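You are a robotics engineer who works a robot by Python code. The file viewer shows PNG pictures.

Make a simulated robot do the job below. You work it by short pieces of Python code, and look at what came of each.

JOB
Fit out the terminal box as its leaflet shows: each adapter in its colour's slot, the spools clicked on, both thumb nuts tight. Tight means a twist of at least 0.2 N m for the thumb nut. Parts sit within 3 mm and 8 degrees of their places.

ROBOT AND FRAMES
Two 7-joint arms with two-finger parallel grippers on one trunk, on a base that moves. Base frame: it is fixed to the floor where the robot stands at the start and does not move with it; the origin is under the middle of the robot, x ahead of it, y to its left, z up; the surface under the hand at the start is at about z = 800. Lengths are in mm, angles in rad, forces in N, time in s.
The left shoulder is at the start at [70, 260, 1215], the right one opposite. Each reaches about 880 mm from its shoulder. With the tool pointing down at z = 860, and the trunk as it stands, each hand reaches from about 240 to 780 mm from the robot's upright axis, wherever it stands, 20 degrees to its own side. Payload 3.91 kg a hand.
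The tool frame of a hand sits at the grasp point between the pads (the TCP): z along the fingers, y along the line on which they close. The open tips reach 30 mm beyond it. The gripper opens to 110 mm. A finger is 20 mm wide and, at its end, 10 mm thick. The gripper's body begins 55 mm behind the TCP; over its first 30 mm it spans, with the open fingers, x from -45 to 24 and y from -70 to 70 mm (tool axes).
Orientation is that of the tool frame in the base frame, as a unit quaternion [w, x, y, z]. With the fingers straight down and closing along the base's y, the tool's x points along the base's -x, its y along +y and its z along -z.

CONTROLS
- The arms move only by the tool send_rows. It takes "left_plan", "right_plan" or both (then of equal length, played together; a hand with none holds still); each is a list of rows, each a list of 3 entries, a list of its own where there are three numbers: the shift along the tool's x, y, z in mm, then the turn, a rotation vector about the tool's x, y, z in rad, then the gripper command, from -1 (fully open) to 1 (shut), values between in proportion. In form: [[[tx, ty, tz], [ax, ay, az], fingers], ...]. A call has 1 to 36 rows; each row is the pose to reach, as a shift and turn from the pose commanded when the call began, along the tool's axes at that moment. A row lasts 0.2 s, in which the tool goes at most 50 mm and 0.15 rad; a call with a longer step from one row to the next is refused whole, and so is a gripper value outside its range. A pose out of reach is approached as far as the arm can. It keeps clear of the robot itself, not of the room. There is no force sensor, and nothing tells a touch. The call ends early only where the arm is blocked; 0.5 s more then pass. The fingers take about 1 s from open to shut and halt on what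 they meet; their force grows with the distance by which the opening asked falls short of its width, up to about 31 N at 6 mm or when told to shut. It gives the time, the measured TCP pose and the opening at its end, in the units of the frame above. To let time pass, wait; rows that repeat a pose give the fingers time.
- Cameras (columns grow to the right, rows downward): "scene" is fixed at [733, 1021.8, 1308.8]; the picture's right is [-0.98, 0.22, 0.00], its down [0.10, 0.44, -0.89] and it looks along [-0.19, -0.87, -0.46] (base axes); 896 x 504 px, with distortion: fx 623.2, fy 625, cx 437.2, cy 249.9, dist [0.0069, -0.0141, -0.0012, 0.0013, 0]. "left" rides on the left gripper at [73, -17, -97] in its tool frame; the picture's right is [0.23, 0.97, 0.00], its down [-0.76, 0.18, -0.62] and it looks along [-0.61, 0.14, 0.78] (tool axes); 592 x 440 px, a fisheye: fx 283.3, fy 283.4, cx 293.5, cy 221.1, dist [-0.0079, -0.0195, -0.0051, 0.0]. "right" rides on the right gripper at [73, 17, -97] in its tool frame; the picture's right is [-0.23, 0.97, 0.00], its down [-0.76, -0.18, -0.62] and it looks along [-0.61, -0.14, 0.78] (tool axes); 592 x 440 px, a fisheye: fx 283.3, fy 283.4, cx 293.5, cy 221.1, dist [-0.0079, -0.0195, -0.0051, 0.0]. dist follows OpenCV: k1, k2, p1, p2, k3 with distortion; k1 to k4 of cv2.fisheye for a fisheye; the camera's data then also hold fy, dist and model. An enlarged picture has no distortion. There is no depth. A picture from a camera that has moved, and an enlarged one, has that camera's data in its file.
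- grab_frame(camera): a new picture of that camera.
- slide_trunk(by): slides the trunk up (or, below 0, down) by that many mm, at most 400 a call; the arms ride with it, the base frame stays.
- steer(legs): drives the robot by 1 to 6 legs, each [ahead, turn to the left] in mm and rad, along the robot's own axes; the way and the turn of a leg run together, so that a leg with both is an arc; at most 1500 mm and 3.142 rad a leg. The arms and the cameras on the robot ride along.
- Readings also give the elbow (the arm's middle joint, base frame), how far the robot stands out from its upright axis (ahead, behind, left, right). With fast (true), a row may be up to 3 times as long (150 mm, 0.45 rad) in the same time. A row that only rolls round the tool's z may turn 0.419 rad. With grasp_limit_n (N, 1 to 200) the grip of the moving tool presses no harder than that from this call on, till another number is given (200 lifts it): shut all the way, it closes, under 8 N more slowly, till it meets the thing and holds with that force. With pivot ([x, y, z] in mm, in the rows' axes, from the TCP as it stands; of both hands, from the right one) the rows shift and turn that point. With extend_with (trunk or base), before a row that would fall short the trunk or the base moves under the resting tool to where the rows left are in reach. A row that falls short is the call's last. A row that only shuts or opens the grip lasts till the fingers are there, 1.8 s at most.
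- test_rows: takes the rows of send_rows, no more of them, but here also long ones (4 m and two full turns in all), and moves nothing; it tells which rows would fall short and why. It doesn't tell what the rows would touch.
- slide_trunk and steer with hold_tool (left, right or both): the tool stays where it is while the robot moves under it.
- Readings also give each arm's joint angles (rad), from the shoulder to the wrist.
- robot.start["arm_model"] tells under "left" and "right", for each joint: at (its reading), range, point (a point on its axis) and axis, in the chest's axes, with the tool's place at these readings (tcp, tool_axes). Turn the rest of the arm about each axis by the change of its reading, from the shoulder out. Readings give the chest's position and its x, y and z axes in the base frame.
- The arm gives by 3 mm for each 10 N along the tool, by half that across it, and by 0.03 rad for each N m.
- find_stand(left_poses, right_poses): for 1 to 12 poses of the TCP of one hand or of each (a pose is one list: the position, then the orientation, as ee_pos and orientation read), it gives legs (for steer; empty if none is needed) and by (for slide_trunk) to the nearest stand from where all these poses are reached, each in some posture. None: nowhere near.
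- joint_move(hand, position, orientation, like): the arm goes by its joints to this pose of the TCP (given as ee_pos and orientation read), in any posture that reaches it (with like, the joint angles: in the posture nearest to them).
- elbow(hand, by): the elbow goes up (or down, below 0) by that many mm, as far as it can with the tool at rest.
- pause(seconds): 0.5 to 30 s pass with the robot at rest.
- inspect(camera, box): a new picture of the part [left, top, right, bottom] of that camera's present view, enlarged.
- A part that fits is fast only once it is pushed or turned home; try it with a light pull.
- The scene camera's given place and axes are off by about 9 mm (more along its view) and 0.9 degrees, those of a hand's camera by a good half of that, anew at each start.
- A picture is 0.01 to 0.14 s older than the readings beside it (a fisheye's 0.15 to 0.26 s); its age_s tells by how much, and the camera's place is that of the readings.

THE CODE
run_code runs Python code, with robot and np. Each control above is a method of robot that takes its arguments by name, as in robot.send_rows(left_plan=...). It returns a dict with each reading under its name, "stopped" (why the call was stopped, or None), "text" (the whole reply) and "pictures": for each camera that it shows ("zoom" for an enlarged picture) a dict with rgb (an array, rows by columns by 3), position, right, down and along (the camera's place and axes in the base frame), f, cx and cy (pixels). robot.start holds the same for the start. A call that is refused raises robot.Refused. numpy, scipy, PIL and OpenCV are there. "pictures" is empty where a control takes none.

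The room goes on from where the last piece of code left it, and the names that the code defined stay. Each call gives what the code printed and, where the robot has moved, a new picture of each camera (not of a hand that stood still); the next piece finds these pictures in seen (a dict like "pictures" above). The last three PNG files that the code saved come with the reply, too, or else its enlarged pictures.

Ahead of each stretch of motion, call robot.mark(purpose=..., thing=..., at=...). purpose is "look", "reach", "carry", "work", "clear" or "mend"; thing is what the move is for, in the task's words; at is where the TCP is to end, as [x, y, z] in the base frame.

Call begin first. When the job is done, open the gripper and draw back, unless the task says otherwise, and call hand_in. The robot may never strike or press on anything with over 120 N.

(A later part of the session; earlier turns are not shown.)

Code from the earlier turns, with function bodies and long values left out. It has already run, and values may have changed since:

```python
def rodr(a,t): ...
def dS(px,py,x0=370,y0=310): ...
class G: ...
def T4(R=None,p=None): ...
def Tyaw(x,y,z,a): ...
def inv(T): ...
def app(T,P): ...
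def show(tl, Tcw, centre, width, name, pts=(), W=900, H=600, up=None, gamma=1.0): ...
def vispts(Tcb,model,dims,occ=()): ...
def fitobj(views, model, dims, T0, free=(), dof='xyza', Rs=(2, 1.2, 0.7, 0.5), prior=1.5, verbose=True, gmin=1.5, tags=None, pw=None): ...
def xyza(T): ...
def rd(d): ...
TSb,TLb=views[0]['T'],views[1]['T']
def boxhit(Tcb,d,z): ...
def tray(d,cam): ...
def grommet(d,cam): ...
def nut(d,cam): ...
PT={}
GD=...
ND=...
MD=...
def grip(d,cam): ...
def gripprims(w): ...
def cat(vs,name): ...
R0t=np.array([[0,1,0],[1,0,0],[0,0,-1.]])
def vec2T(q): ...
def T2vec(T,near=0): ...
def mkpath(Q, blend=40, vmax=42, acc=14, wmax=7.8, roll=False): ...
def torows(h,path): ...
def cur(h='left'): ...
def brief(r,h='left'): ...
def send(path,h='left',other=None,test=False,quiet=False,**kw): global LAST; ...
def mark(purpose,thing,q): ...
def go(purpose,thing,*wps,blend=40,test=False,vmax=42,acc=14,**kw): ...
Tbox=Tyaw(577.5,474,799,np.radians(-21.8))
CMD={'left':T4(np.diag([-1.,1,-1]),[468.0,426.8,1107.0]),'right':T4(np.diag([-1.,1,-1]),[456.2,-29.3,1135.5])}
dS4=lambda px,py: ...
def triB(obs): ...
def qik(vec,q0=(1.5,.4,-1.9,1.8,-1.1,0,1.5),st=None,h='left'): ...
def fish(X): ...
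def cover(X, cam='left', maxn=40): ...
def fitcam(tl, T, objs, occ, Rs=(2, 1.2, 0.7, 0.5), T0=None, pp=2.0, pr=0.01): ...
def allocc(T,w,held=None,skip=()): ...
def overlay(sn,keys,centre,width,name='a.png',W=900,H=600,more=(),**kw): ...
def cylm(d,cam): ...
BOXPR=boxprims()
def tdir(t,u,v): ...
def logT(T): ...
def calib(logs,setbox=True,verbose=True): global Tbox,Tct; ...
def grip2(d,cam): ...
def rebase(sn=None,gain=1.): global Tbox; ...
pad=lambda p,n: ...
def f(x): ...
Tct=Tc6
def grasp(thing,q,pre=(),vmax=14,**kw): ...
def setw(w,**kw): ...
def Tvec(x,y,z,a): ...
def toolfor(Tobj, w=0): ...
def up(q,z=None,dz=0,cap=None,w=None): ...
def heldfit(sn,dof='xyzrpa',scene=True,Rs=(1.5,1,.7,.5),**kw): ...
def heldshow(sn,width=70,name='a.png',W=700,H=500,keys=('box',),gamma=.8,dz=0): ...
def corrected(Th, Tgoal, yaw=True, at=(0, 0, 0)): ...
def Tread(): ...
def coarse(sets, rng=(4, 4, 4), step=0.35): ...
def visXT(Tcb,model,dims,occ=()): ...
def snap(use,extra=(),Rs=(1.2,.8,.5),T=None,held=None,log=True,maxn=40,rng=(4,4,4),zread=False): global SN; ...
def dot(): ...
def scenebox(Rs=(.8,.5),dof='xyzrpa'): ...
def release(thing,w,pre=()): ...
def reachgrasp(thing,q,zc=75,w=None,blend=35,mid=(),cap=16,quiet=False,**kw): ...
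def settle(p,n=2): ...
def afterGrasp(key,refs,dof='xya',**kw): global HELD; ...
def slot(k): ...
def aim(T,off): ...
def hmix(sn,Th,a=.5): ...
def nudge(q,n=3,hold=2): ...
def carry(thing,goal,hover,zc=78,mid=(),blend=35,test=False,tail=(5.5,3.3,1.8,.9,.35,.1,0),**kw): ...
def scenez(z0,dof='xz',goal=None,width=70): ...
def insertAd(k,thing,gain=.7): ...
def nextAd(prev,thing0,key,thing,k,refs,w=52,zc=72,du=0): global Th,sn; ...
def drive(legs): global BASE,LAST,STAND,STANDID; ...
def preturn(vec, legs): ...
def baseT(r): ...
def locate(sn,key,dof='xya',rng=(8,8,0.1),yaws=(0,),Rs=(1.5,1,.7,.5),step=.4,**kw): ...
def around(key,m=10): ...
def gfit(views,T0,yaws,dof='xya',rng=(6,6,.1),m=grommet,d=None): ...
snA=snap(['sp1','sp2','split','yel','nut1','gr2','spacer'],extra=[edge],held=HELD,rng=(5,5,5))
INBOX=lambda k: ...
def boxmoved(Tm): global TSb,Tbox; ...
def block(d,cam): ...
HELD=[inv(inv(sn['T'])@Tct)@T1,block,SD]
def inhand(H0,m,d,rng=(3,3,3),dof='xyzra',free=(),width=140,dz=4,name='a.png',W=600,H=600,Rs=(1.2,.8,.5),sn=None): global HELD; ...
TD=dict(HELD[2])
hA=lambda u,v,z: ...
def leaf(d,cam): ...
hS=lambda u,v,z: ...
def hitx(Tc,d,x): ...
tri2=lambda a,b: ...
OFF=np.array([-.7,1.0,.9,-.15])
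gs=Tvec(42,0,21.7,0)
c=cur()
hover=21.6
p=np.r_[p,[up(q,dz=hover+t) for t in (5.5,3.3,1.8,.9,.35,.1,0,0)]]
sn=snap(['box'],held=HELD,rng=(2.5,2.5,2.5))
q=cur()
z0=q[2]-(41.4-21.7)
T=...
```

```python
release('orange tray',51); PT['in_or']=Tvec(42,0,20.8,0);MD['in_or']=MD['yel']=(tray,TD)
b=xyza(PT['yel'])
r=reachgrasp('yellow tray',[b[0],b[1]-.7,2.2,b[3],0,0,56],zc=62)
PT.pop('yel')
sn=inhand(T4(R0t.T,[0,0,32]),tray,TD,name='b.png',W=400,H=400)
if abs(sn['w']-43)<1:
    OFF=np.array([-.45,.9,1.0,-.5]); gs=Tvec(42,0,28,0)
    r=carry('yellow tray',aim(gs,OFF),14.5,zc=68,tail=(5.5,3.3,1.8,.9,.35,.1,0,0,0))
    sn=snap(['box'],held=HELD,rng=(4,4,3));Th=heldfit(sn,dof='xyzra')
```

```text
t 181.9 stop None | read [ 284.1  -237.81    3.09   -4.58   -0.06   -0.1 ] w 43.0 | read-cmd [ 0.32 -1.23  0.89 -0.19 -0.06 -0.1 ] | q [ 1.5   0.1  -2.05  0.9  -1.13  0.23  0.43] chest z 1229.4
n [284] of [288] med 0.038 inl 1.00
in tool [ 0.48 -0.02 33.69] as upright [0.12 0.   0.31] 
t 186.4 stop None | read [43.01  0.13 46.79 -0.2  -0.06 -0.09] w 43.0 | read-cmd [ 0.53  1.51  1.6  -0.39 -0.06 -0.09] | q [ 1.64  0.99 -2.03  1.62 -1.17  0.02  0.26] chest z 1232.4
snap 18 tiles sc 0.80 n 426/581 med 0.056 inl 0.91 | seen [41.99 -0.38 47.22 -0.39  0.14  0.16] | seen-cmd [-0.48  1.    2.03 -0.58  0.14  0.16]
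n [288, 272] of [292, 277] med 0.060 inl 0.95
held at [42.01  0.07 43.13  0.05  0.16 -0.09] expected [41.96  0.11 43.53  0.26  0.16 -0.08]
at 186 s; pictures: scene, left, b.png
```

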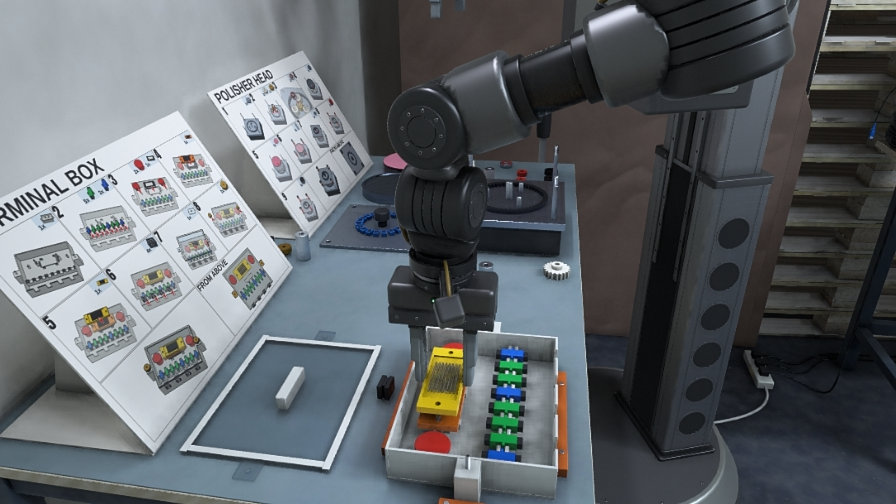

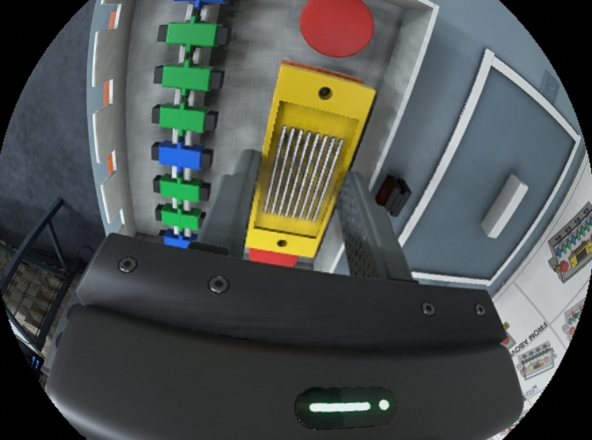

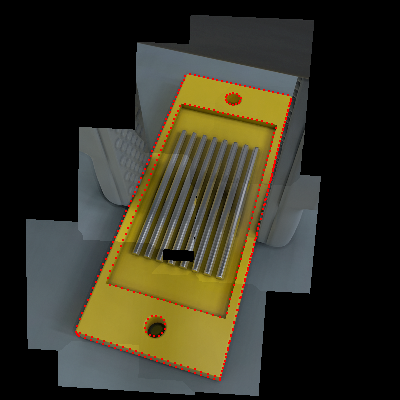

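```python
q=cur(); q[0]-=.15; z0=q[2]-(43.1-28.3)
mark('carry','yellow tray',up(q,z0))
r=send(np.array([up(q,z0+z) for z in (14,12.6,11,9.2,7.2,5,2.8,1,0,-.7,-1)]))
T=scenez(2,goal=gs,width=100)
```

```text
t 188.8 stop None | read [42.01  0.36 32.09 -0.2  -0.16 -0.03] w 43.0 | read-cmd [-0.31  1.74  2.7  -0.39 -0.16 -0.03] | q [ 1.61  0.98 -2.03  1.6  -1.14  0.01  0.25] chest z 1232.5
n [254] of [257] med 0.060 inl 0.93
scene: part at [42.17  0.   28.56  0.  ] goal [42.  0. 28.  0.]
at 189 s; pictures: scene, left, a.png
```

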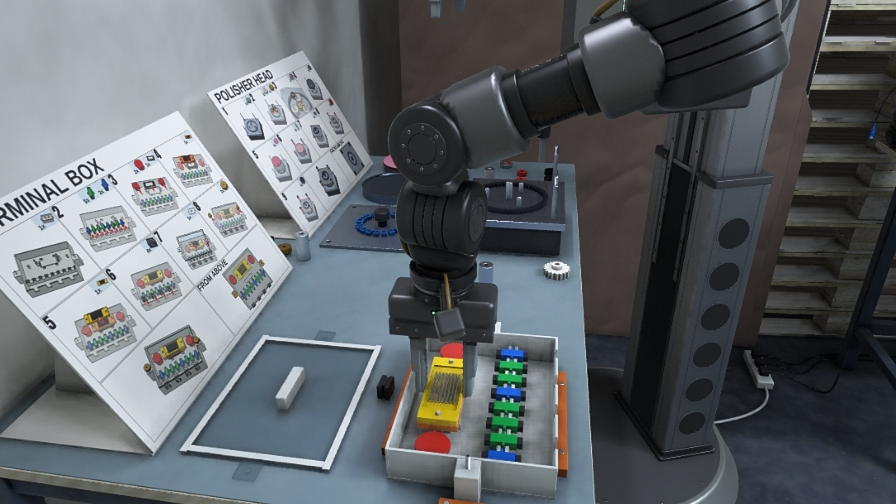

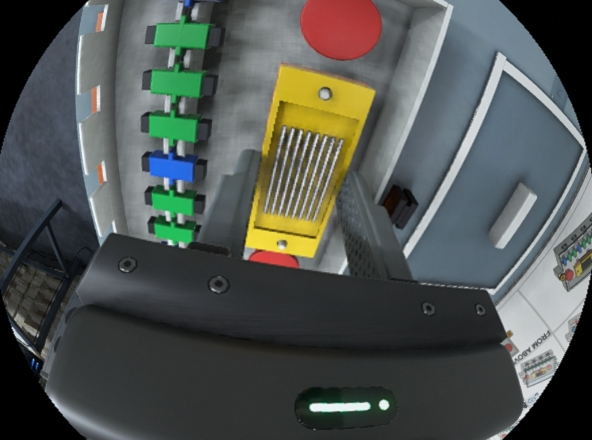

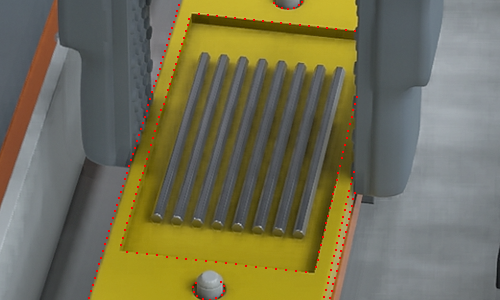

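```python
Pb=boxhit(TSb,dS(71,868),0); print('stop bottom',Pb)
def hitv(Tc,d,v):
    Ti=inv(Tc);w=Ti[:3,:3]@d;return Ti[:3,3]+w*(v-Ti[1,3])/w[1]
Pt=hitv(TSb,dS(68,822),Pb[1]); print('top',Pt, boxhit(TSb,dS(252,285),Pt[2]))
Pb=boxhit(TSb,dS(1180,1001),0);Pt=hitv(TSb,dS(1184,954),Pb[1]);print('front stop',Pb,Pt,boxhit(TSb,dS(1177,371),Pt[2]))
sn=snap(['box'],held=HELD,rng=(3,3,3),zread=True,extra=[around('gr1',8)],log=False)
stl=cover(app(TSb,around('gr1',8)),'scene')
vs=[dict(tl=sn['tl'],T=sn['T'],occ=[(sn['T'],BOXPR),(Tct,gripprims(45))]),dict(tl=stl,T=TSb)]
T1,G1=fitobj(vs,grommet,GD,PT['gr1'],free=['g','t','w','h','cw','c1'],dof='xya',Rs=(1.2,.8,.5),gmin=.8,prior=1);print(xyza(T1),xyza(PT['gr1']),rd(G1))
cat([show(v['tl'],v['T'],T1[:3,3]+[0,0,9],55,None,[vispts(v['T']@T1,grommet,G1)],550,550,gamma=.5) for v in vs],'a.png')
```

```text
stop bottom [98.16 78.98  0.  ]
top [98.05 78.98 11.05] [ 97.94 -80.04  11.05]
front stop [-97.08  79.71   0.  ] [-96.93  79.71  10.95] [-97.59 -79.45  10.95]
snap 20 tiles sc 0.76 n 382/541 med 0.061 inl 0.91 | seen [42.02 -0.28 32.92 -0.44  0.04  0.13] | seen-cmd [-0.3   1.1   3.53 -0.63  0.04  0.13]
n [163, 195] of [163, 197] med 0.039 inl 0.98
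[118.05 -19.82   0.    -3.92] [117.89 -19.29   0.    -3.8 ] {'g': 1.81, 't': 7.45, 'w': 11.46, 'h': 18.5, 'cw': 7.99, 'c0': 3.0, 'c1': 18.71}
at 189 s; pictures: a.png
```

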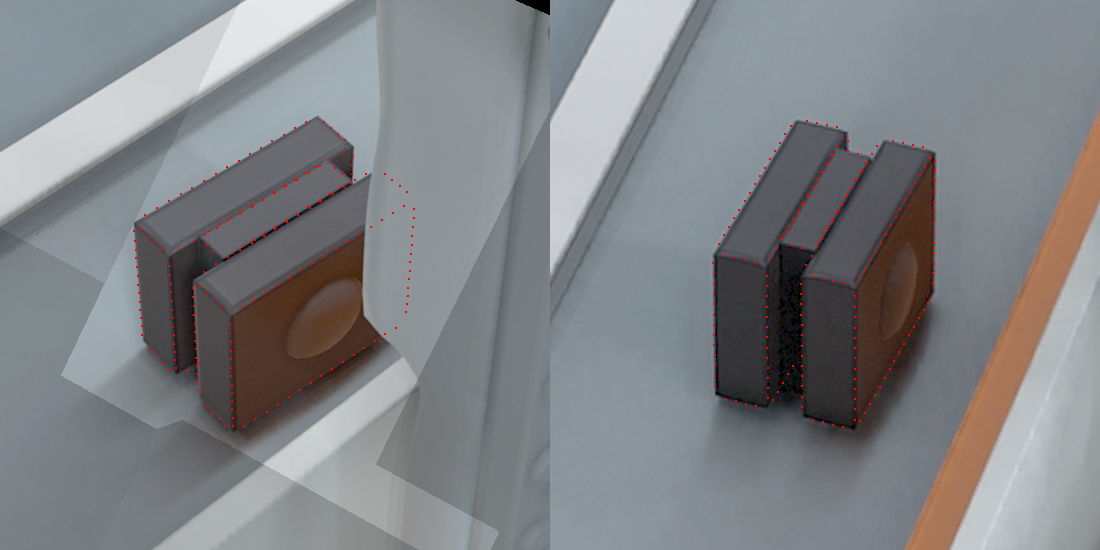

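```python
GD=dict(G1,c0=0.3,h=18.7,c1=18.8); PT['gr1']=T1
for k in ('gr1','gr2','gr3','gr4'): MD[k]=(grommet,GD)
def shiftframe(e):
    global Tbox
    p=cur()[:3]; Tbox=Tbox@T4(p=p)@Tyaw(0,0,0,-np.radians(e[3]))@T4(p=-(p+np.array(e[:3])))
release('yellow tray',51); PT['in_yel']=Tvec(42,0,28.6,0);MD['in_yel']=(tray,TD)
CMD['left']=Tbox@vec2T(cur()+[-.45,1.0,1.7,-.45,0,0,0])
b=xyza(PT['gr1']); q=[b[0]+.5,b[1],23,b[3],0,0,23]; c=cur()
p=mkpath([c,up(c,58),up(q,58),up(q,28)],20); p=np.r_[p,[up(q,dz=t) for t in (3,1.3,.4,0)]]
# keep the fingers wide until they are above the tray
p[:,6]=np.where((p[:,0]<55)&(p[:,2]<45),51,p[:,6])
mark('reach','grommet',up(q,13)); send(p)
sn=snap(['box'],extra=[around('gr1',3)],rng=(3,3,3)); T1=locate(sn,'gr1','xya',rng=(2,2,.1),gmin=.8); dot()
```

```text
t 191.5 stop None | read [120.03 -20.34  21.69  -3.6    0.03   0.25] w 23.1 | read-cmd [ 1.48 -0.51 -1.31  0.32  0.03  0.25] | q [ 1.58  0.75 -2.05  1.36 -1.12  0.1   0.21] chest z 1229.6
snap 13 tiles sc 1.06 n 357/636 med 0.062 inl 0.97 | seen [119.21 -19.69  23.39  -3.76   0.23   0.5 ] | seen-cmd [0.66 0.13 0.39 0.16 0.23 0.5 ]
n [182] of [182] med 0.056 inl 0.98
gr1 sc 1.07 [117.82 -19.64   0.     0.     0.    -3.93] was [118.05 -19.82   0.    -3.92]
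at 192 s; pictures: scene, left, z.png
```

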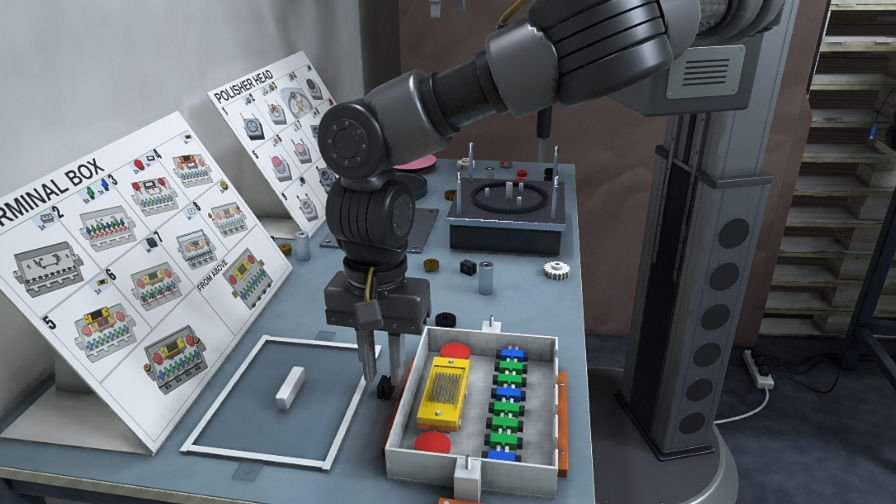

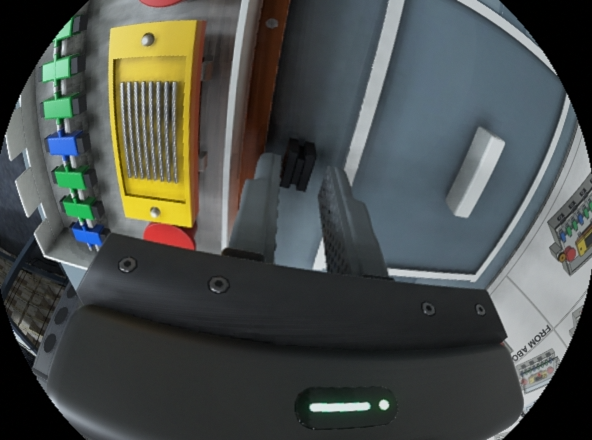

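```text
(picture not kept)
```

```python
PT['gr1']=T1; q=cur(); q[0]=117.7; q[2]=12.8
r=grasp('grommet',q,vmax=5)
sn=afterGrasp('gr1',['box'],gmin=.8); heldshow(sn,45,keys=(),W=500,H=450,dz=10,gamma=.5)
```

```text
t 192.9 stop None | read [118.43 -20.46  12.39  -3.6    0.1   -0.06] w 13.8 | read-cmd [ 0.73 -0.64 -0.41  0.32  0.1  -0.06] | q [ 1.56  0.76 -2.05  1.36 -1.1   0.09  0.2 ] chest z 1229.6
snap 10 tiles sc 1.15 n 323/639 med 0.070 inl 0.96 | seen [118.17 -19.61  11.96  -3.74   0.3    0.17] | seen-cmd [ 0.47  0.22 -0.84  0.17  0.3   0.17]
n [139] of [139] med 0.075 inl 0.97
part [117.87 -19.62   0.    -3.71] was [117.82 -19.64   0.    -3.93] in tool [-0.09 -0.25 41.96] width 13.8
at 193 s; pictures: scene, left, a.png
```

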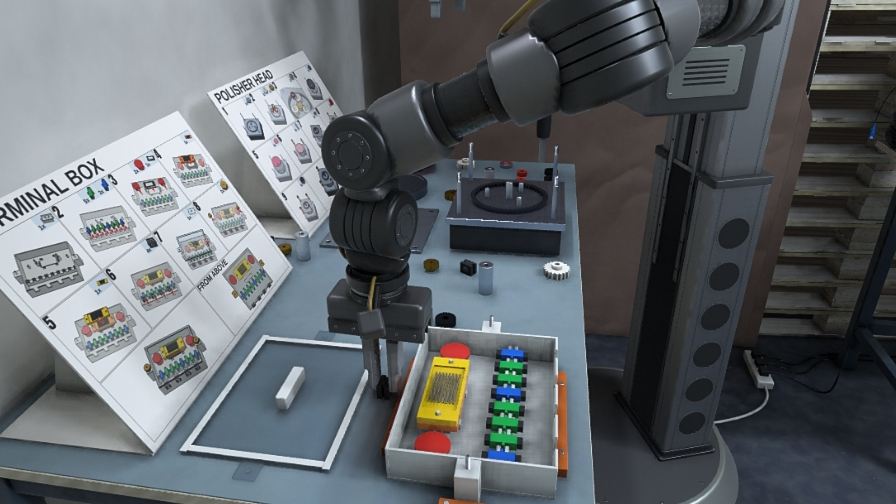

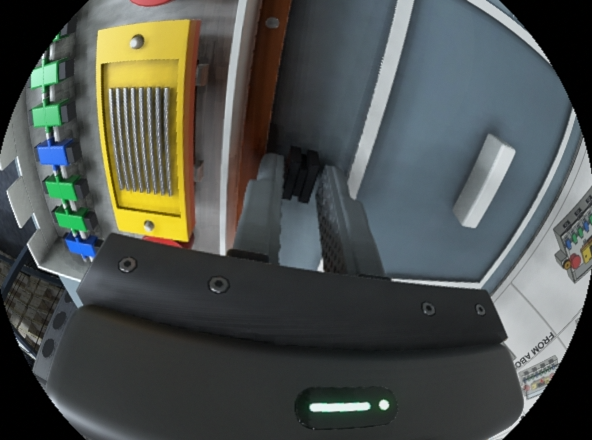

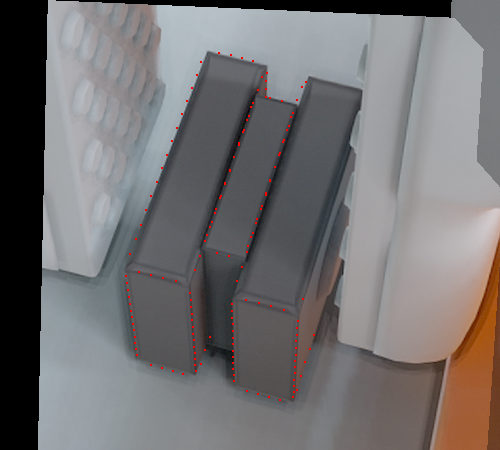

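```python
def notch(k): return Tvec(-83.5,75-50*(k-1),22,0)
OFF=np.array([0,0,0,0])
r=carry('grommet',aim(notch(1),OFF),22.5,zc=76,blend=25,tail=(5.5,3.3,1.8,.9,.35,.1,0,0,0))
sn=snap(['box'],held=HELD,rng=(4,4,3));Th=heldfit(sn,dof='xyzrpa',gmin=.8); heldshow(sn,55,W=600,H=600,dz=0,gamma=.6)
```

```text
t 196.8 stop None | read [-82.4   74.76  56.79  -0.04   0.     0.  ] w 13.8 | read-cmd [ 0.85 -0.33  0.33 -0.01  0.    0.  ] | q [ 1.72  1.32 -2.06  1.67 -1.22  0.   -0.02] chest z 1230.9
snap 12 tiles sc 1.37 n 378/388 med 0.033 inl 0.97 | seen [-83.34  74.67  56.67  -0.2    0.05   0.14] | seen-cmd [-0.09 -0.43  0.21 -0.17  0.05  0.14]
n [139, 155] of [139, 155] med 0.063 inl 0.91
held at [-83.44  74.47  44.98  -1.18  -0.02  -0.1 ] expected [-83.62  74.59  44.71  -0.25  -0.03  -0.17]
at 197 s; pictures: scene, left, a.png
```

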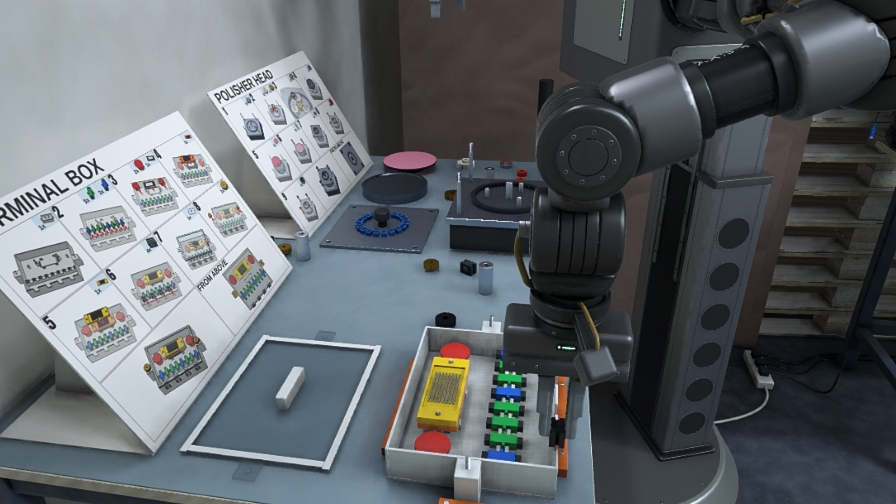

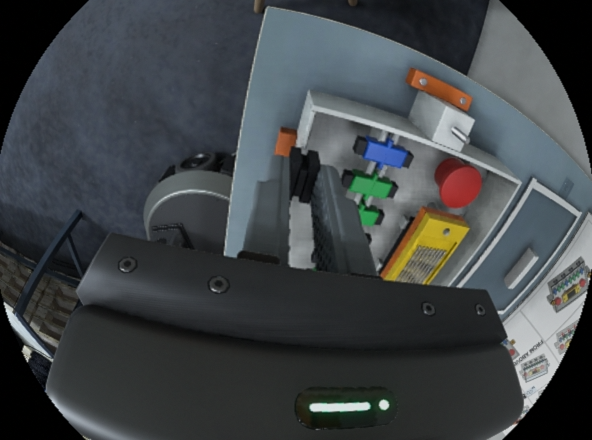

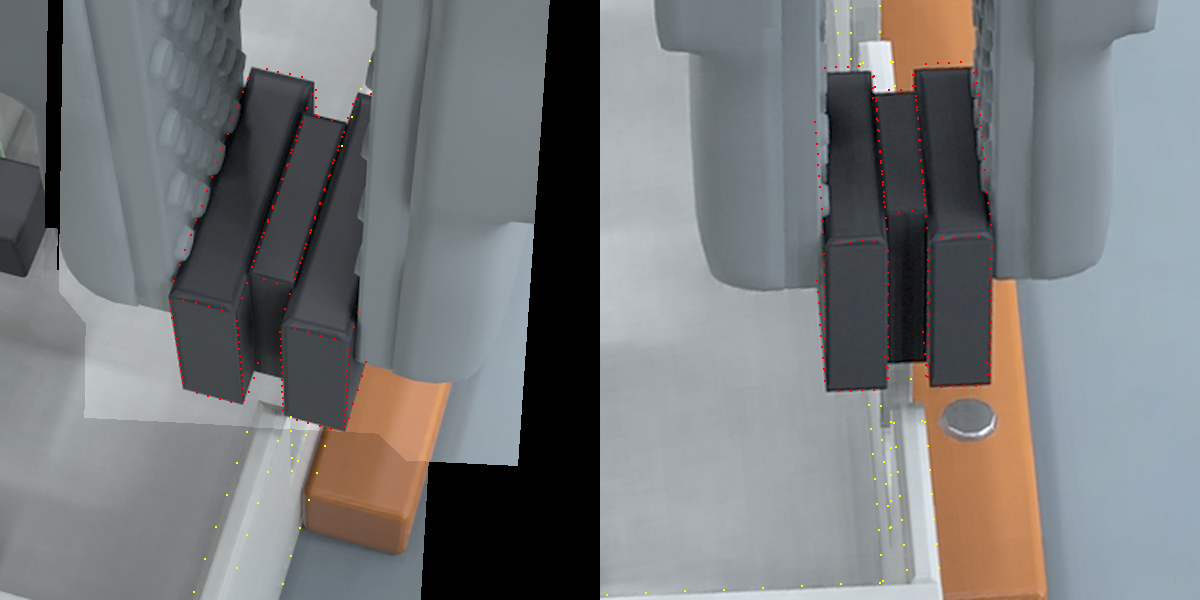

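```python
HELD[0]=inv(inv(sn['T'])@Tct)@T4((inv(sn['T'])@Tct@HELD[0])[:3,:3],hmix(sn,Th)[:3,3])
q=cur(); q[1]+=.45; q[0]-=.05; z0=q[2]-(44.8-22)
mark('carry','grommet',up(q,z0))
r=send(np.array([up(q,dz=-z) for z in (.4,1.2,2.2,3.2,4.4,5.6,6.6,7)]))
T=scenez(16,goal=notch(1),width=60)
```

```text
t 198.5 stop None | read [-81.77  74.79  48.69  -0.04   0.     0.  ] w 13.8 | read-cmd [ 1.53 -0.75 -0.77 -0.01  0.    0.  ] | q [ 1.7   1.32 -2.07  1.66 -1.2   0.   -0.03] chest z 1230.9
n [145] of [145] med 0.062 inl 0.90
scene: part at [-83.93  75.    37.43   0.  ] goal [-83.5  75.   22.    0. ]
at 199 s; pictures: scene, left, a.png
```

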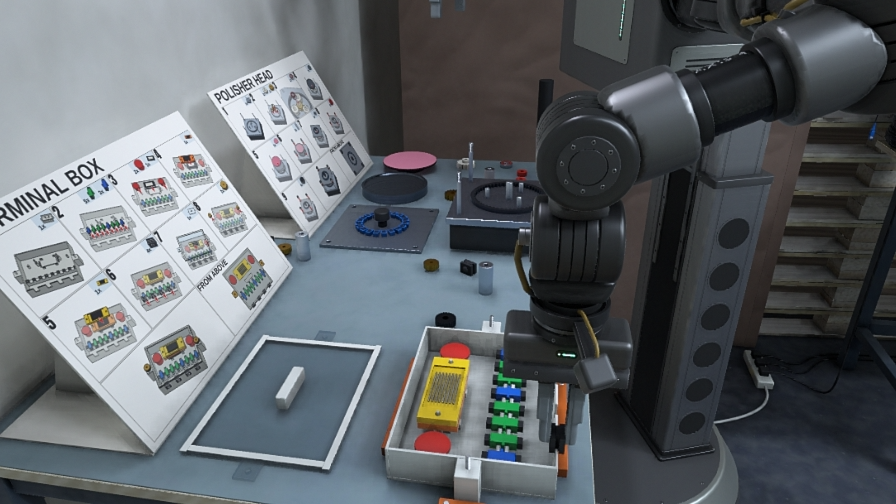

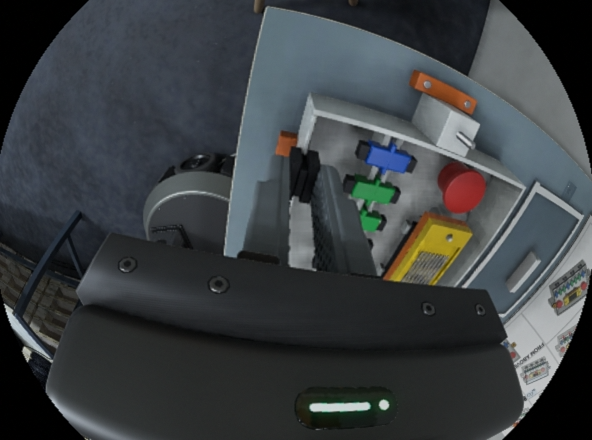

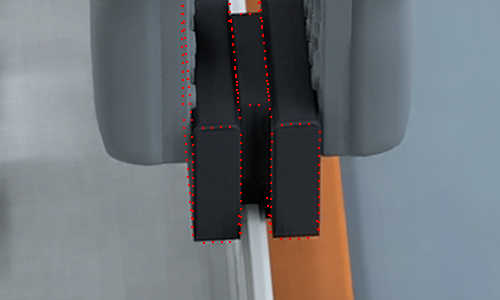

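```python
q=cur(); q[0]+=.15
r=send(np.array([up(q,z0+z) for z in (13.5,10,6.5,3.5,1,-1,-2.2,-2.5,-2.5)]))
T=scenez(2,goal=notch(1),width=60)
```

```text
t 200.4 stop None | read [-83.05  74.74  33.29  -0.04  -0.16  -0.03] w 13.8 | read-cmd [ 0.09 -0.8   2.13 -0.01 -0.16 -0.03] | q [ 1.65  1.31 -2.07  1.65 -1.15 -0.01 -0.03] chest z 1231.0
n [100] of [100] med 0.071 inl 0.86
scene: part at [-83.72  75.    21.98   0.  ] goal [-83.5  75.   22.    0. ]
at 200 s; pictures: scene, left, a.png
```

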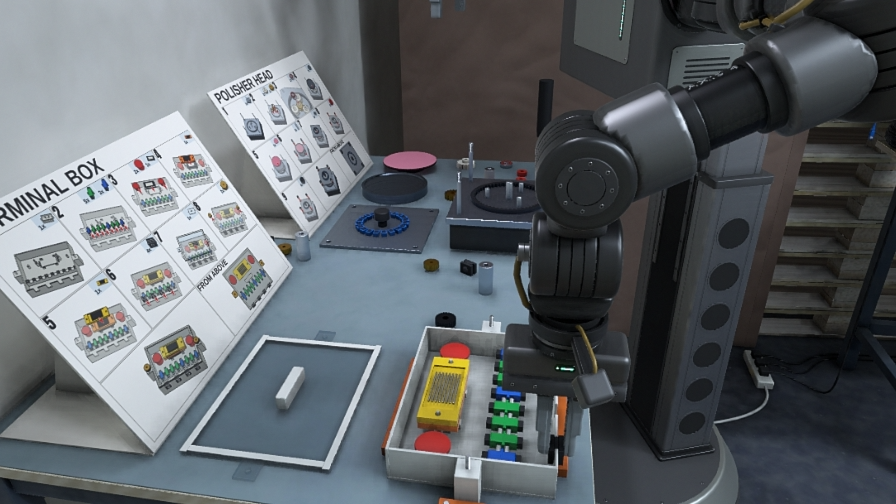

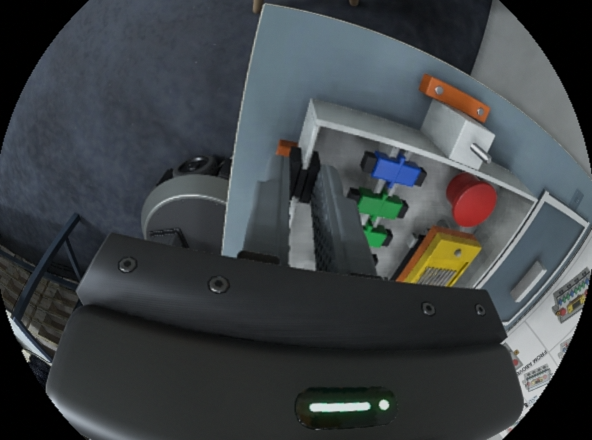

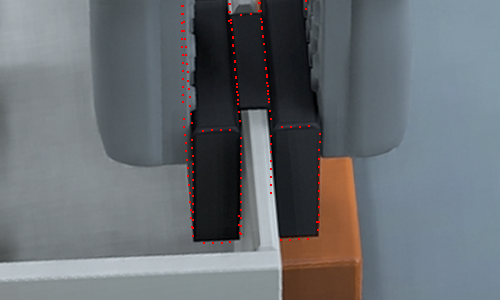

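```python
release('grommet',26,pre=[up(cur(),dz=1.5)]); PT['in_g1']=notch(1);MD['in_g1']=(grommet,GD)
b=xyza(PT['gr2'])
r=reachgrasp('grommet',[b[0],b[1],6.5,b[3],0,0,28],zc=74)
sn=afterGrasp('gr2',['spacer','nut1'],gmin=.8); heldshow(sn,45,'b.png',keys=(),W=400,H=400,dz=10,gamma=.5)
```

```text
t 205.4 stop None | read [  60.76 -332.94    6.69   57.66    0.26    0.  ] w 14.1 | read-cmd [3.77 0.19 0.19 0.38 0.26 0.  ] | q [ 1.54  0.32 -2.05  2.08 -1.15 -0.25  2.35] chest z 1226.1
snap 4 tiles sc 0.80 n 132/149 med 0.033 inl 0.93 | seen [  59.85 -333.01    5.79   57.25    0.22   -0.57] | seen-cmd [ 2.85  0.12 -0.71 -0.03  0.22 -0.57]
n [144] of [144] med 0.066 inl 0.88
part [  57.22 -331.47    0.     58.22] was [  56.99 -333.13    0.     57.28] in tool [ 3.02 -0.18 35.8 ] width 14.1
at 205 s; pictures: scene, left, b.png
```

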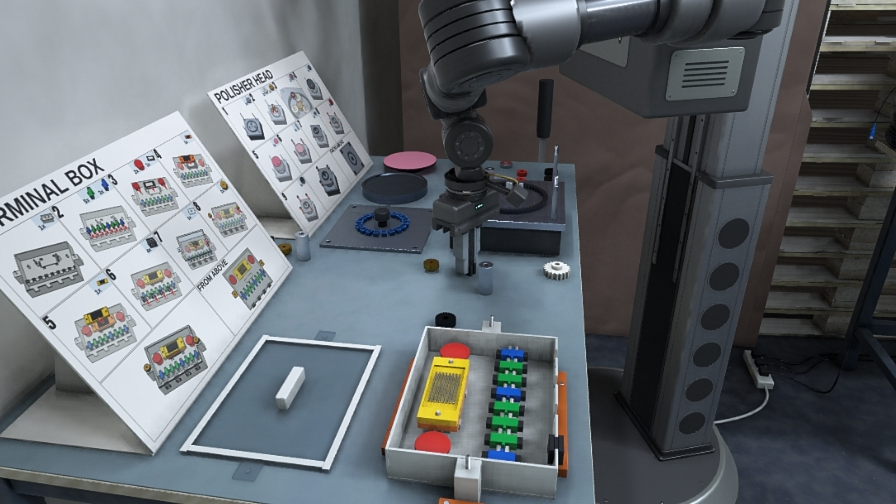

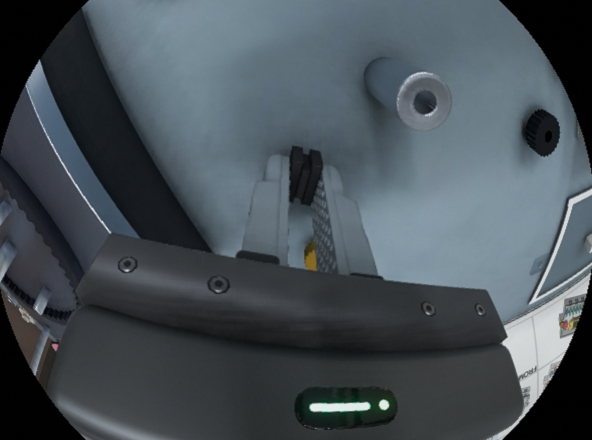

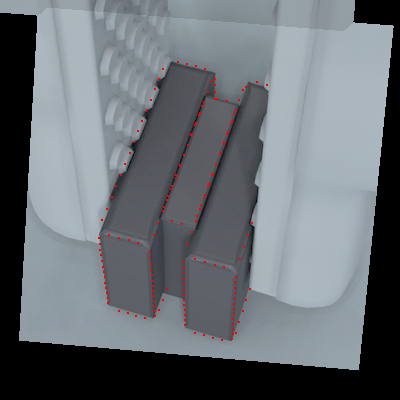

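```python
CMD['left']=Tbox@vec2T(cur()+[2.8,.6,0,.42,0,0,0])
H=HELD[0].copy(); H[:3,:3]=R0t.T; HELD[0]=H
OFF=np.array([0,0,0,-.4])
r=carry('grommet',aim(notch(2),OFF),23,zc=76,blend=25,tail=(5.5,3.3,1.8,.9,.35,.1,0,0,0))
sn=snap(['box'],held=HELD,rng=(4,4,3));Th=heldfit(sn,dof='xyzrpa',gmin=.8); heldshow(sn,55,W=450,H=450,dz=0,gamma=.6)
```

```text
t 210.1 stop None | read [-83.65  22.38  50.49   0.21   0.13   0.19] w 14.0 | read-cmd [-0.35  0.4  -0.31 -0.19  0.13  0.19] | q [ 1.76  1.32 -2.15  1.88 -1.19 -0.07  0.18] chest z 1230.8
snap 14 tiles sc 0.77 n 422/438 med 0.047 inl 0.98 | seen [-84.25  22.11  51.79   0.06   0.38   0.55] | seen-cmd [-0.95  0.13  1.   -0.34  0.38  0.55]
n [144, 155] of [144, 155] med 0.066 inl 0.88
held at [-84.28  24.46  45.01  -1.18   0.12   0.79] expected [-84.49  25.17  46.02   0.38   0.55   0.07]
at 210 s; pictures: scene, left, a.png
```

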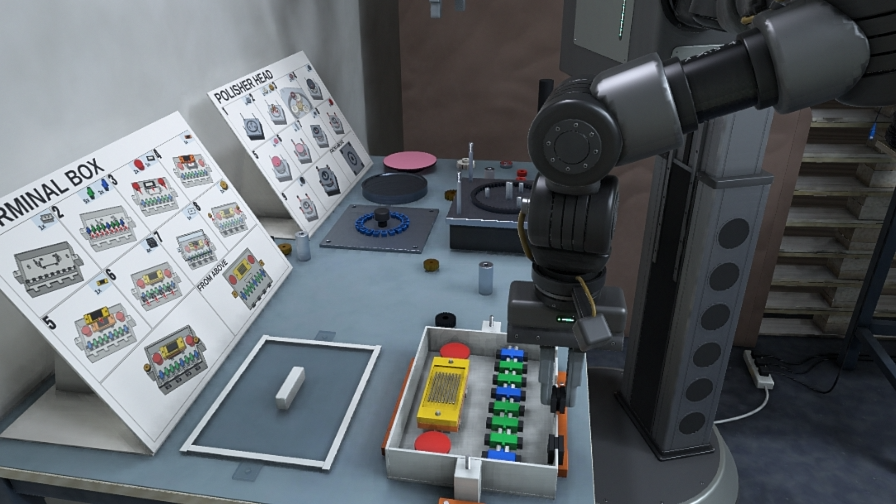

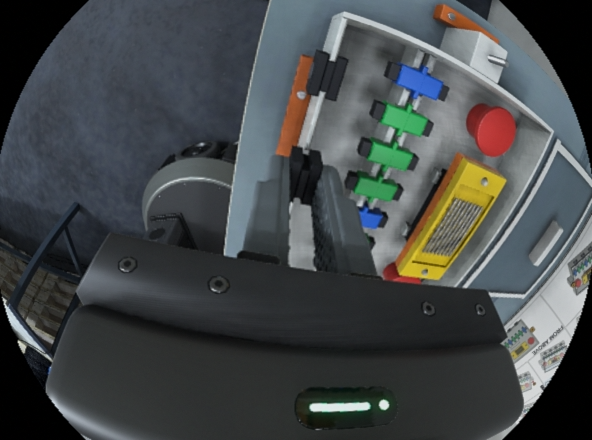

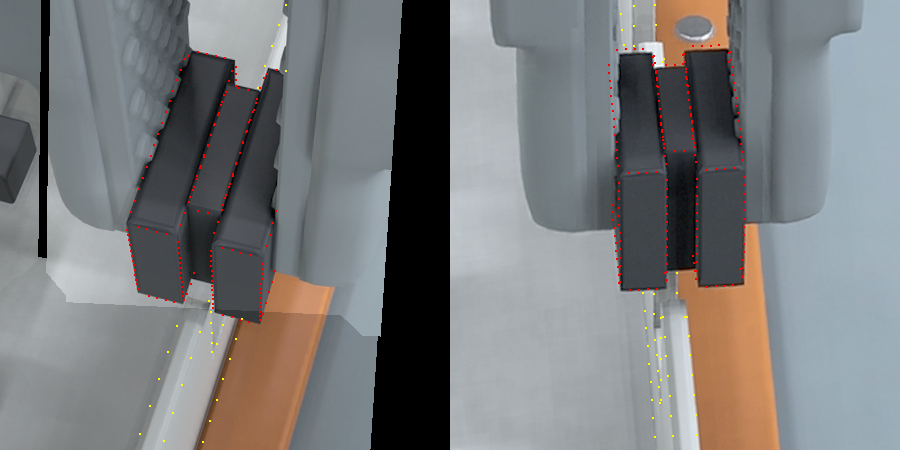

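```python
HELD[0]=inv(inv(sn['T'])@Tct)@T4((inv(sn['T'])@Tct@HELD[0])[:3,:3],hmix(sn,Th,.7)[:3,3]+[0,.1,0])
q=cur(); q[0]+=.75; q[1]+=.25; q[3]-=.3; q[2]-=2.8
r=nudge(q,2,3)
sn=snap(['box'],held=HELD,rng=(2.5,2.5,2.5));Th=heldfit(sn,dof='xyza',gmin=.8); dot()
```

```text
t 211.2 stop None | read [-81.65  21.51  46.59  -0.29   0.03   0.25] w 14.0 | read-cmd [ 0.9  -0.72 -1.41 -0.39  0.03  0.25] | q [ 1.75  1.31 -2.15  1.87 -1.18 -0.07  0.17] chest z 1230.8
snap 13 tiles sc 0.58 n 420/434 med 0.043 inl 0.97 | seen [-82.95  22.49  48.34  -0.44   0.32   0.52] | seen-cmd [-0.4   0.25  0.34 -0.54  0.32  0.52]
n [144, 159] of [144, 159] med 0.086 inl 0.88
held at [-83.07  25.07  41.61   0.32   0.51  -0.03] expected [-83.02  25.15  41.85   0.32   0.51  -0.44]
at 211 s; pictures: scene, left, z.png
```

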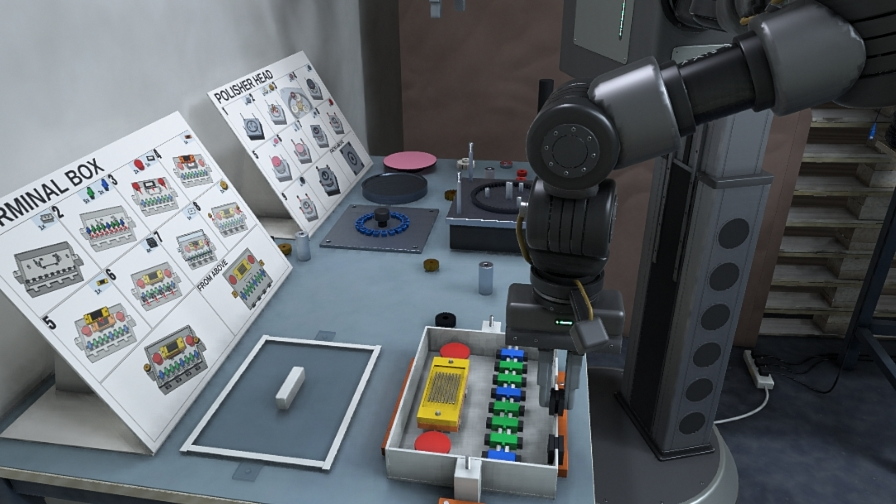

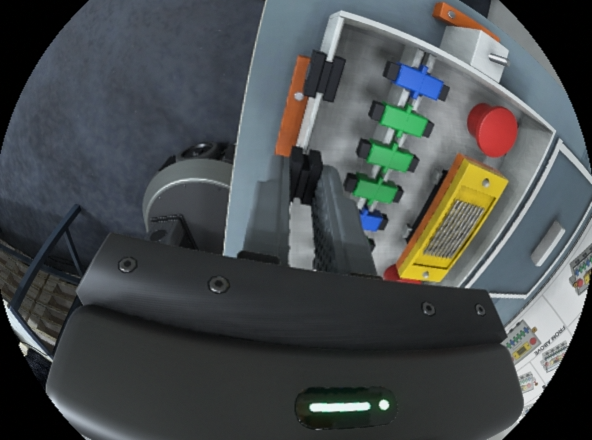

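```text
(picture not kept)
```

```python
lib20=r'''
def slidein(k,thing,du,dv,znow):
    q=cur();q[0]+=du;q[1]+=dv;z0=q[2]-(znow-22);mark('carry',thing,up(q,z0));h=znow-22
    send(np.array([up(q,z0+z) for z in (h-.2,h-.7,h-1.6,h-2.8,h-4.2,h-5.3)]));T=scenez(h-5,goal=notch(k),width=60)
    if T[2,3]<znow-3.6:
        send(np.array([up(q,z0+z) for z in (11.5,8,4.5,1.5,-.8,-2,-2.4,-2.4)]));T=scenez(2,goal=notch(k),width=60)
    return T
'''
open('lib.py','a').write(lib20); exec(lib20)
T=slidein(2,'grommet',-.45,-.05,41.7)
```

```text
t 212.7 stop None | read [-82.83  22.34  42.59  -0.29   0.03   0.25] w 14.0 | read-cmd [ 0.17  0.16 -0.11 -0.39  0.03  0.25] | q [ 1.74  1.31 -2.15  1.86 -1.16 -0.08  0.16] chest z 1230.8
n [153] of [153] med 0.089 inl 0.82
scene: part at [-83.79  25.    36.53   0.  ] goal [-83.5  25.   22.    0. ]
t 214.4 stop None | read [-83.    22.4   28.39  -0.2    0.29   0.22] w 14.0 | read-cmd [-0.    0.22  2.49 -0.3   0.29  0.22] | q [ 1.69  1.29 -2.15  1.84 -1.11 -0.09  0.15] chest z 1230.5
n [107] of [107] med 0.057 inl 0.83
scene: part at [-83.59  25.    21.85   0.  ] goal [-83.5  25.   22.    0. ]
at 214 s; pictures: scene, left, a.png
```

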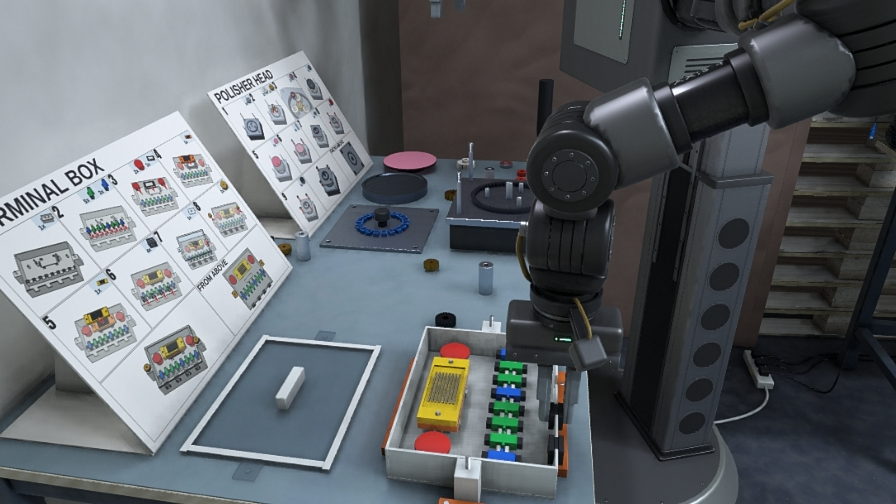

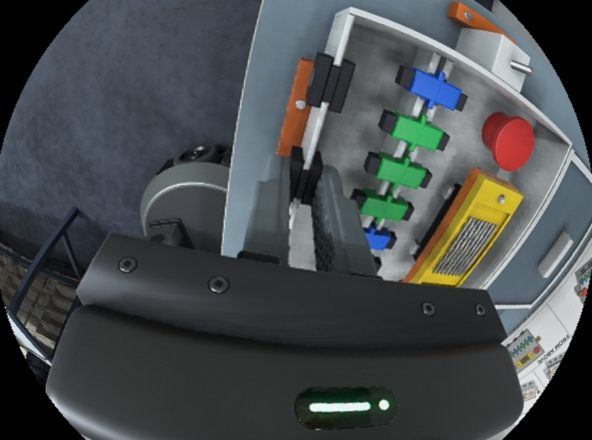

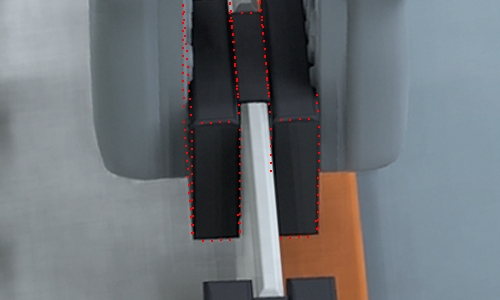

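```python
vA_=[dict(tl=snA['tl'],T=snA['T'])]
PT['gr3']=gfit(vA_,(428,-378),[72,75,78,81,84],rng=(6,6,.1)); PT['gr4']=gfit(vA_,(511,-362),[84,87,90,93],rng=(6,6,.1))
PT['nut2'],_=fitobj(vA_,nut,ND,Tvec(386.3,-356.1,0,0),dof='xy');MD['nut2']=(nut,ND);print(xyza(PT['nut2']))
PT['spacer2'],_=fitobj(vA_,cylm,MD['spacer'][1],Tvec(344.8,-342.7,0,0),dof='xy');MD['spacer2']=MD['spacer'];print(xyza(PT['spacer2']))
lib21=r'''
def sd_box(P,T,lo,hi):
    X=app(inv(T),P);c=(np.array(lo)+hi)/2;h=(np.array(hi)-lo)/2;q=np.abs(X-c)-h
    return np.linalg.norm(np.maximum(q,0),axis=-1)+np.minimum(q.max(-1),0)
def sd_cyl(P,x,y,r,h):
    q=np.stack([np.hypot(P[:,0]-x,P[:,1]-y)-r,P[:,2]-h],-1);return np.linalg.norm(np.maximum(q,0),axis=-1)+np.minimum(q.max(-1),0)
def boxpts(lo,hi,sp=4.):
    ax=[np.linspace(a,b,max(2,int((b-a)/sp)+1)) for a,b in zip(lo,hi)];Pg=np.stack(np.meshgrid(*ax,indexing='ij'),-1).reshape(-1,3)
    on=((Pg==lo)|(Pg==hi)).any(1);return Pg[on]
def sphpts(c,r,n=500):
    i=np.arange(n)+.5;ph=np.arccos(1-2*i/n);th=np.pi*(1+5**.5)*i;return np.array(c)+r*np.c_[np.cos(th)*np.sin(ph),np.sin(th)*np.sin(ph),np.cos(ph)]
def cylpts(r,z0,z1):
    a=np.linspace(0,2*np.pi,60,endpoint=False);return np.concatenate([np.c_[r*np.cos(a),r*np.sin(a),0*a+z] for z in np.linspace(z0,z1,int((z1-z0)/4)+2)])
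HP=dict(body=boxpts((-24.5,-55.4,-103),(24.5,55.4,-55.5),2.5),motor=boxpts((-45,-26,-103),(-24,26,-68)),ring=cylpts(35.5,-150,-103),cam=sphpts((81,-20,-113),22),stalk=boxpts((30,-22,-135),(75,5,-112)),wrist=sphpts((0,0,-190),54,900))
def handpts(w):
    d=dict(HP);f=[]
    for s in (-1,1):
        f+=[boxpts((-10,w/2,5),(10,w/2+10.5,30),2.5)*[1,s,1],boxpts((-10.5,w/2,-46),(10.5,w/2+14.5,5),2.5)*[1,s,1],boxpts((-14,w/2,-56),(14,w/2+16,-45))*[1,s,1]]
    d['fing']=np.concatenate(f);return d
def leafT(k):
    u,v,a=LEAF[k];return Tvec(u,v,2,a),Tvec(u,v,2,a)@T4(rodr([0,1,0],np.radians(30)))
def obst(P,skip=()):
    o={}
    for k,(y0,y1) in (('t',(0,420)),('p',(-420,0))):
        Tb,Tl=leafT(k);o['leaf_'+k]=sd_box(P,Tl,(0,y0,-1),(4,y1,303));o['plate_'+k]=sd_box(P,Tb,(0,y0,-2),(190,y1,1.5))
    o['wall']=553-P[:,0];o['table']=P[:,2].copy()
    for k in ('spacer','spacer2'): o[k]=sd_cyl(P,*PT[k][:2,3],11,47.5)
    for k in ('nut1','nut2'):
        if k in PT: o[k]=sd_cyl(P,*PT[k][:2,3],13,14)
    for k in ('gr3','gr4'):
        if k in PT: o[k]=sd_box(P,PT[k],(-7.5,-11.5,0),(7.5,11.5,19))
    o['topplate']=sd_box(P,np.eye(4),(148,-578,0),(333,-392,18));o['knob']=sd_cyl(P,240,-485,18,50)
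    o['polisher']=sd_box(P,np.eye(4),(-97,-600,0),(105,-400,146));o['box']=sd_box(P,np.eye(4),(-85,-110,0),(85,110,42))
    for s in (-1,1): o['stud%d'%s]=sd_cyl(P,0,s*122,3,59)
    if 'lid' in PT: o['lid']=sd_box(P,PT['lid'],(-7,-30,0),(7,30,22))
    return {k:v for k,v in o.items() if k not in skip}
def clearance(path,skip=(),thr=15):
    best={}
    for i,q in enumerate(path):
        T=vec2T(q)
        for part,Pp in handpts(max(q[6],14)).items():
            for k,d in obst(app(T,Pp),skip).items():
                m=d.min()
                if m<thr and m<best.get((part,k),(1e9,))[0]: best[(part,k)]=(round(float(m),1),i)
    return best
'''
open('lib.py','a').write(lib21); exec(lib21)
LEAF=dict(t=(349.2,-300.2,.75),p=(362.7,-410.6,-1.1))
b=xyza(PT['gr3'])
for th in (30,35,40,45):
  for dx in (2,5):
    d=np.array([np.cos(np.radians(b[3]-90)),np.sin(np.radians(b[3]-90))])
    q=[*(b[:2]+dx*d),10*np.sin(np.radians(th))+2.5,b[3],-th,0,26]; print(th,dx,clearance([q],skip=('gr3',)))
```

```text
n [200] of [200] med 0.049 inl 0.89
1.1566569805145264 [ 428.82 -379.82    0.     77.26]
n [199] of [199] med 0.129 inl 0.69
1.0232619047164917 [ 511.3  -363.13    0.     88.24]
n [124] of [149] med 0.064 inl 0.90
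[ 385.84 -357.2     0.      0.  ]
n [52] of [138] med 0.049 inl 0.76
[ 344.2  -343.77    0.      0.  ]
30 2 {('body', 'leaf_t'): (13.9, 0), ('body', 'leaf_p'): (12.0, 0), ('motor', 'leaf_p'): (13.8, 0), ('fing', 'leaf_p'): (9.0, 0), ('fing', 'plate_p'): (9.5, 0), ('fing', 'table'): (2.5, 0)}
30 5 {('body', 'leaf_t'): (13.6, 0), ('body', 'leaf_p'): (9.4, 0), ('motor', 'leaf_p'): (11.4, 0), ('fing', 'leaf_p'): (8.7, 0), ('fing', 'plate_p'): (8.9, 0), ('fing', 'table'): (2.5, 0)}
35 2 {('body', 'leaf_t'): (13.7, 0), ('fing', 'leaf_p'): (9.5, 0), ('fing', 'plate_p'): (9.6, 0), ('fing', 'table'): (2.5, 0)}
35 5 {('body', 'leaf_t'): (13.2, 0), ('fing', 'leaf_p'): (9.2, 0), ('fing', 'plate_p'): (9.0, 0), ('fing', 'table'): (2.5, 0)}
40 2 {('body', 'leaf_t'): (13.4, 0), ('body', 'spacer2'): (13.6, 0), ('fing', 'leaf_p'): (10.0, 0), ('fing', 'plate_p'): (9.7, 0), ('fing', 'table'): (2.5, 0), ('fing', 'nut2'): (13.8, 0)}
40 5 {('body', 'leaf_t'): (12.8, 0), ('fing', 'leaf_p'): (9.7, 0), ('fing', 'plate_p'): (9.1, 0), ('fing', 'table'): (2.5, 0)}
45 2 {('body', 'leaf_t'): (13.1, 0), ('body', 'spacer2'): (6.4, 0), ('fing', 'leaf_p'): (10.4, 0), ('fing', 'plate_p'): (9.7, 0), ('fing', 'table'): (2.5, 0), ('fing', 'nut2'): (11.8, 0)}
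45 5 {('body', 'leaf_t'): (12.3, 0), ('body', 'spacer2'): (8.5, 0), ('fing', 'leaf_p'): (10.2, 0), ('fing', 'plate_p'): (9.1, 0), ('fing', 'table'): (2.5, 0), ('fing', 'nut2'): (13.9, 0)}
at 214 s; pictures: none, as the robot has not moved
```

```python
def back(q,s,w=None):
    q=np.array(q[:7],float);q[:3]-=s*vec2T(q)[:3,2]
    if w is not None: q[6]=w
    return q
g3=np.array([*(b[:2]+3*d),8,b[3],-33,0,28])
c=cur(); c[6]=26
pre=back(g3,120); mid=np.array([200,-290,115,60,-25,0,28])
p=mkpath([c,up(c,75),mid,pre,back(g3,34)],[25,80,50]); p=np.r_[p,[back(g3,s) for s in (31,30.3,30)]]
print(clearance(p[3:],thr=20)); t=send(p,test=True)
```

```text
{('fing', 'leaf_p'): (8.2, 20), ('fing', 'nut2'): (18.4, 20), ('fing', 'gr3'): (14.5, 20)}
24 rows; every row is in reach
at 214 s; pictures: scene
```

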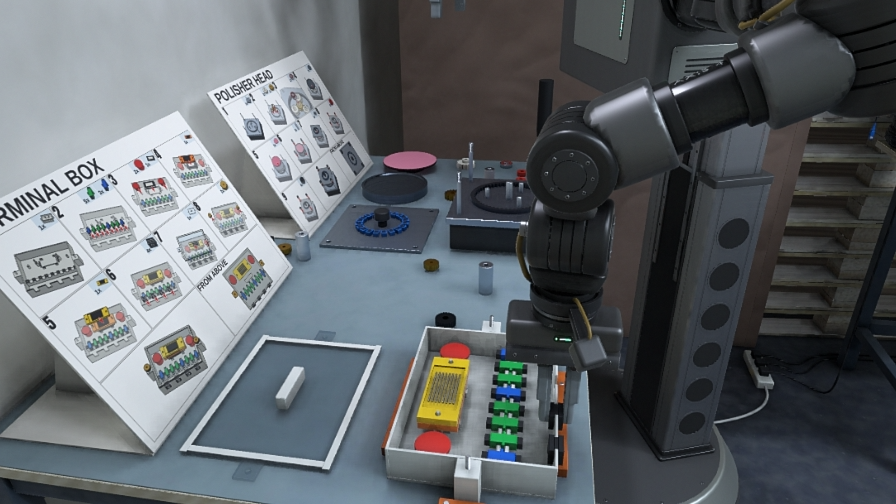

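```python
release('grommet',26,pre=[up(cur(),dz=1.5)]); PT['in_g2']=notch(2);MD['in_g2']=(grommet,GD)
c=cur(); p=mkpath([c,up(c,75),mid,back(g3,130),back(g3,65)],[25,80,50]); p=np.r_[p,[back(g3,s) for s in (62,60.6,60,60)]]
mark('reach','grommet',g3); send(p)
edgeP=np.concatenate([app(leafT(k)[1],[[0,0,s] for s in range(0,300,6)]) for k in 'tp']+[app(leafT('p')[0],[[s,0,0] for s in range(0,190,8)])])
sn=snap(['spacer2','nut2','gr3','gr4'],extra=[edgeP],rng=(6,6,4))
overlay(sn,[],[440,-360,30],200,'a.png',1000,700,more=[vispts(sn['T']@PT[k],*MD[k]) for k in sn['use']]+[app(sn['T'],edgeP)],gamma=.7)
```

```text
t 220.2 stop None | read [ 399.16 -374.38   57.74   77.19  -33.04   -0.01] w 27.2 | read-cmd [-0.72 -1.1  -0.58 -0.07 -0.04 -0.01] | q [ 1.44  0.1  -1.81  1.16 -0.77 -0.27  1.98] chest z 1230.7
snap 19 tiles sc 1.15 n 596/620 med 0.058 inl 0.94 | seen [ 398.26 -374.07   58.57   77.03  -32.74    0.07] | seen-cmd [-1.62 -0.79  0.25 -0.23  0.26  0.07]
at 220 s; pictures: scene, left, a.png
```

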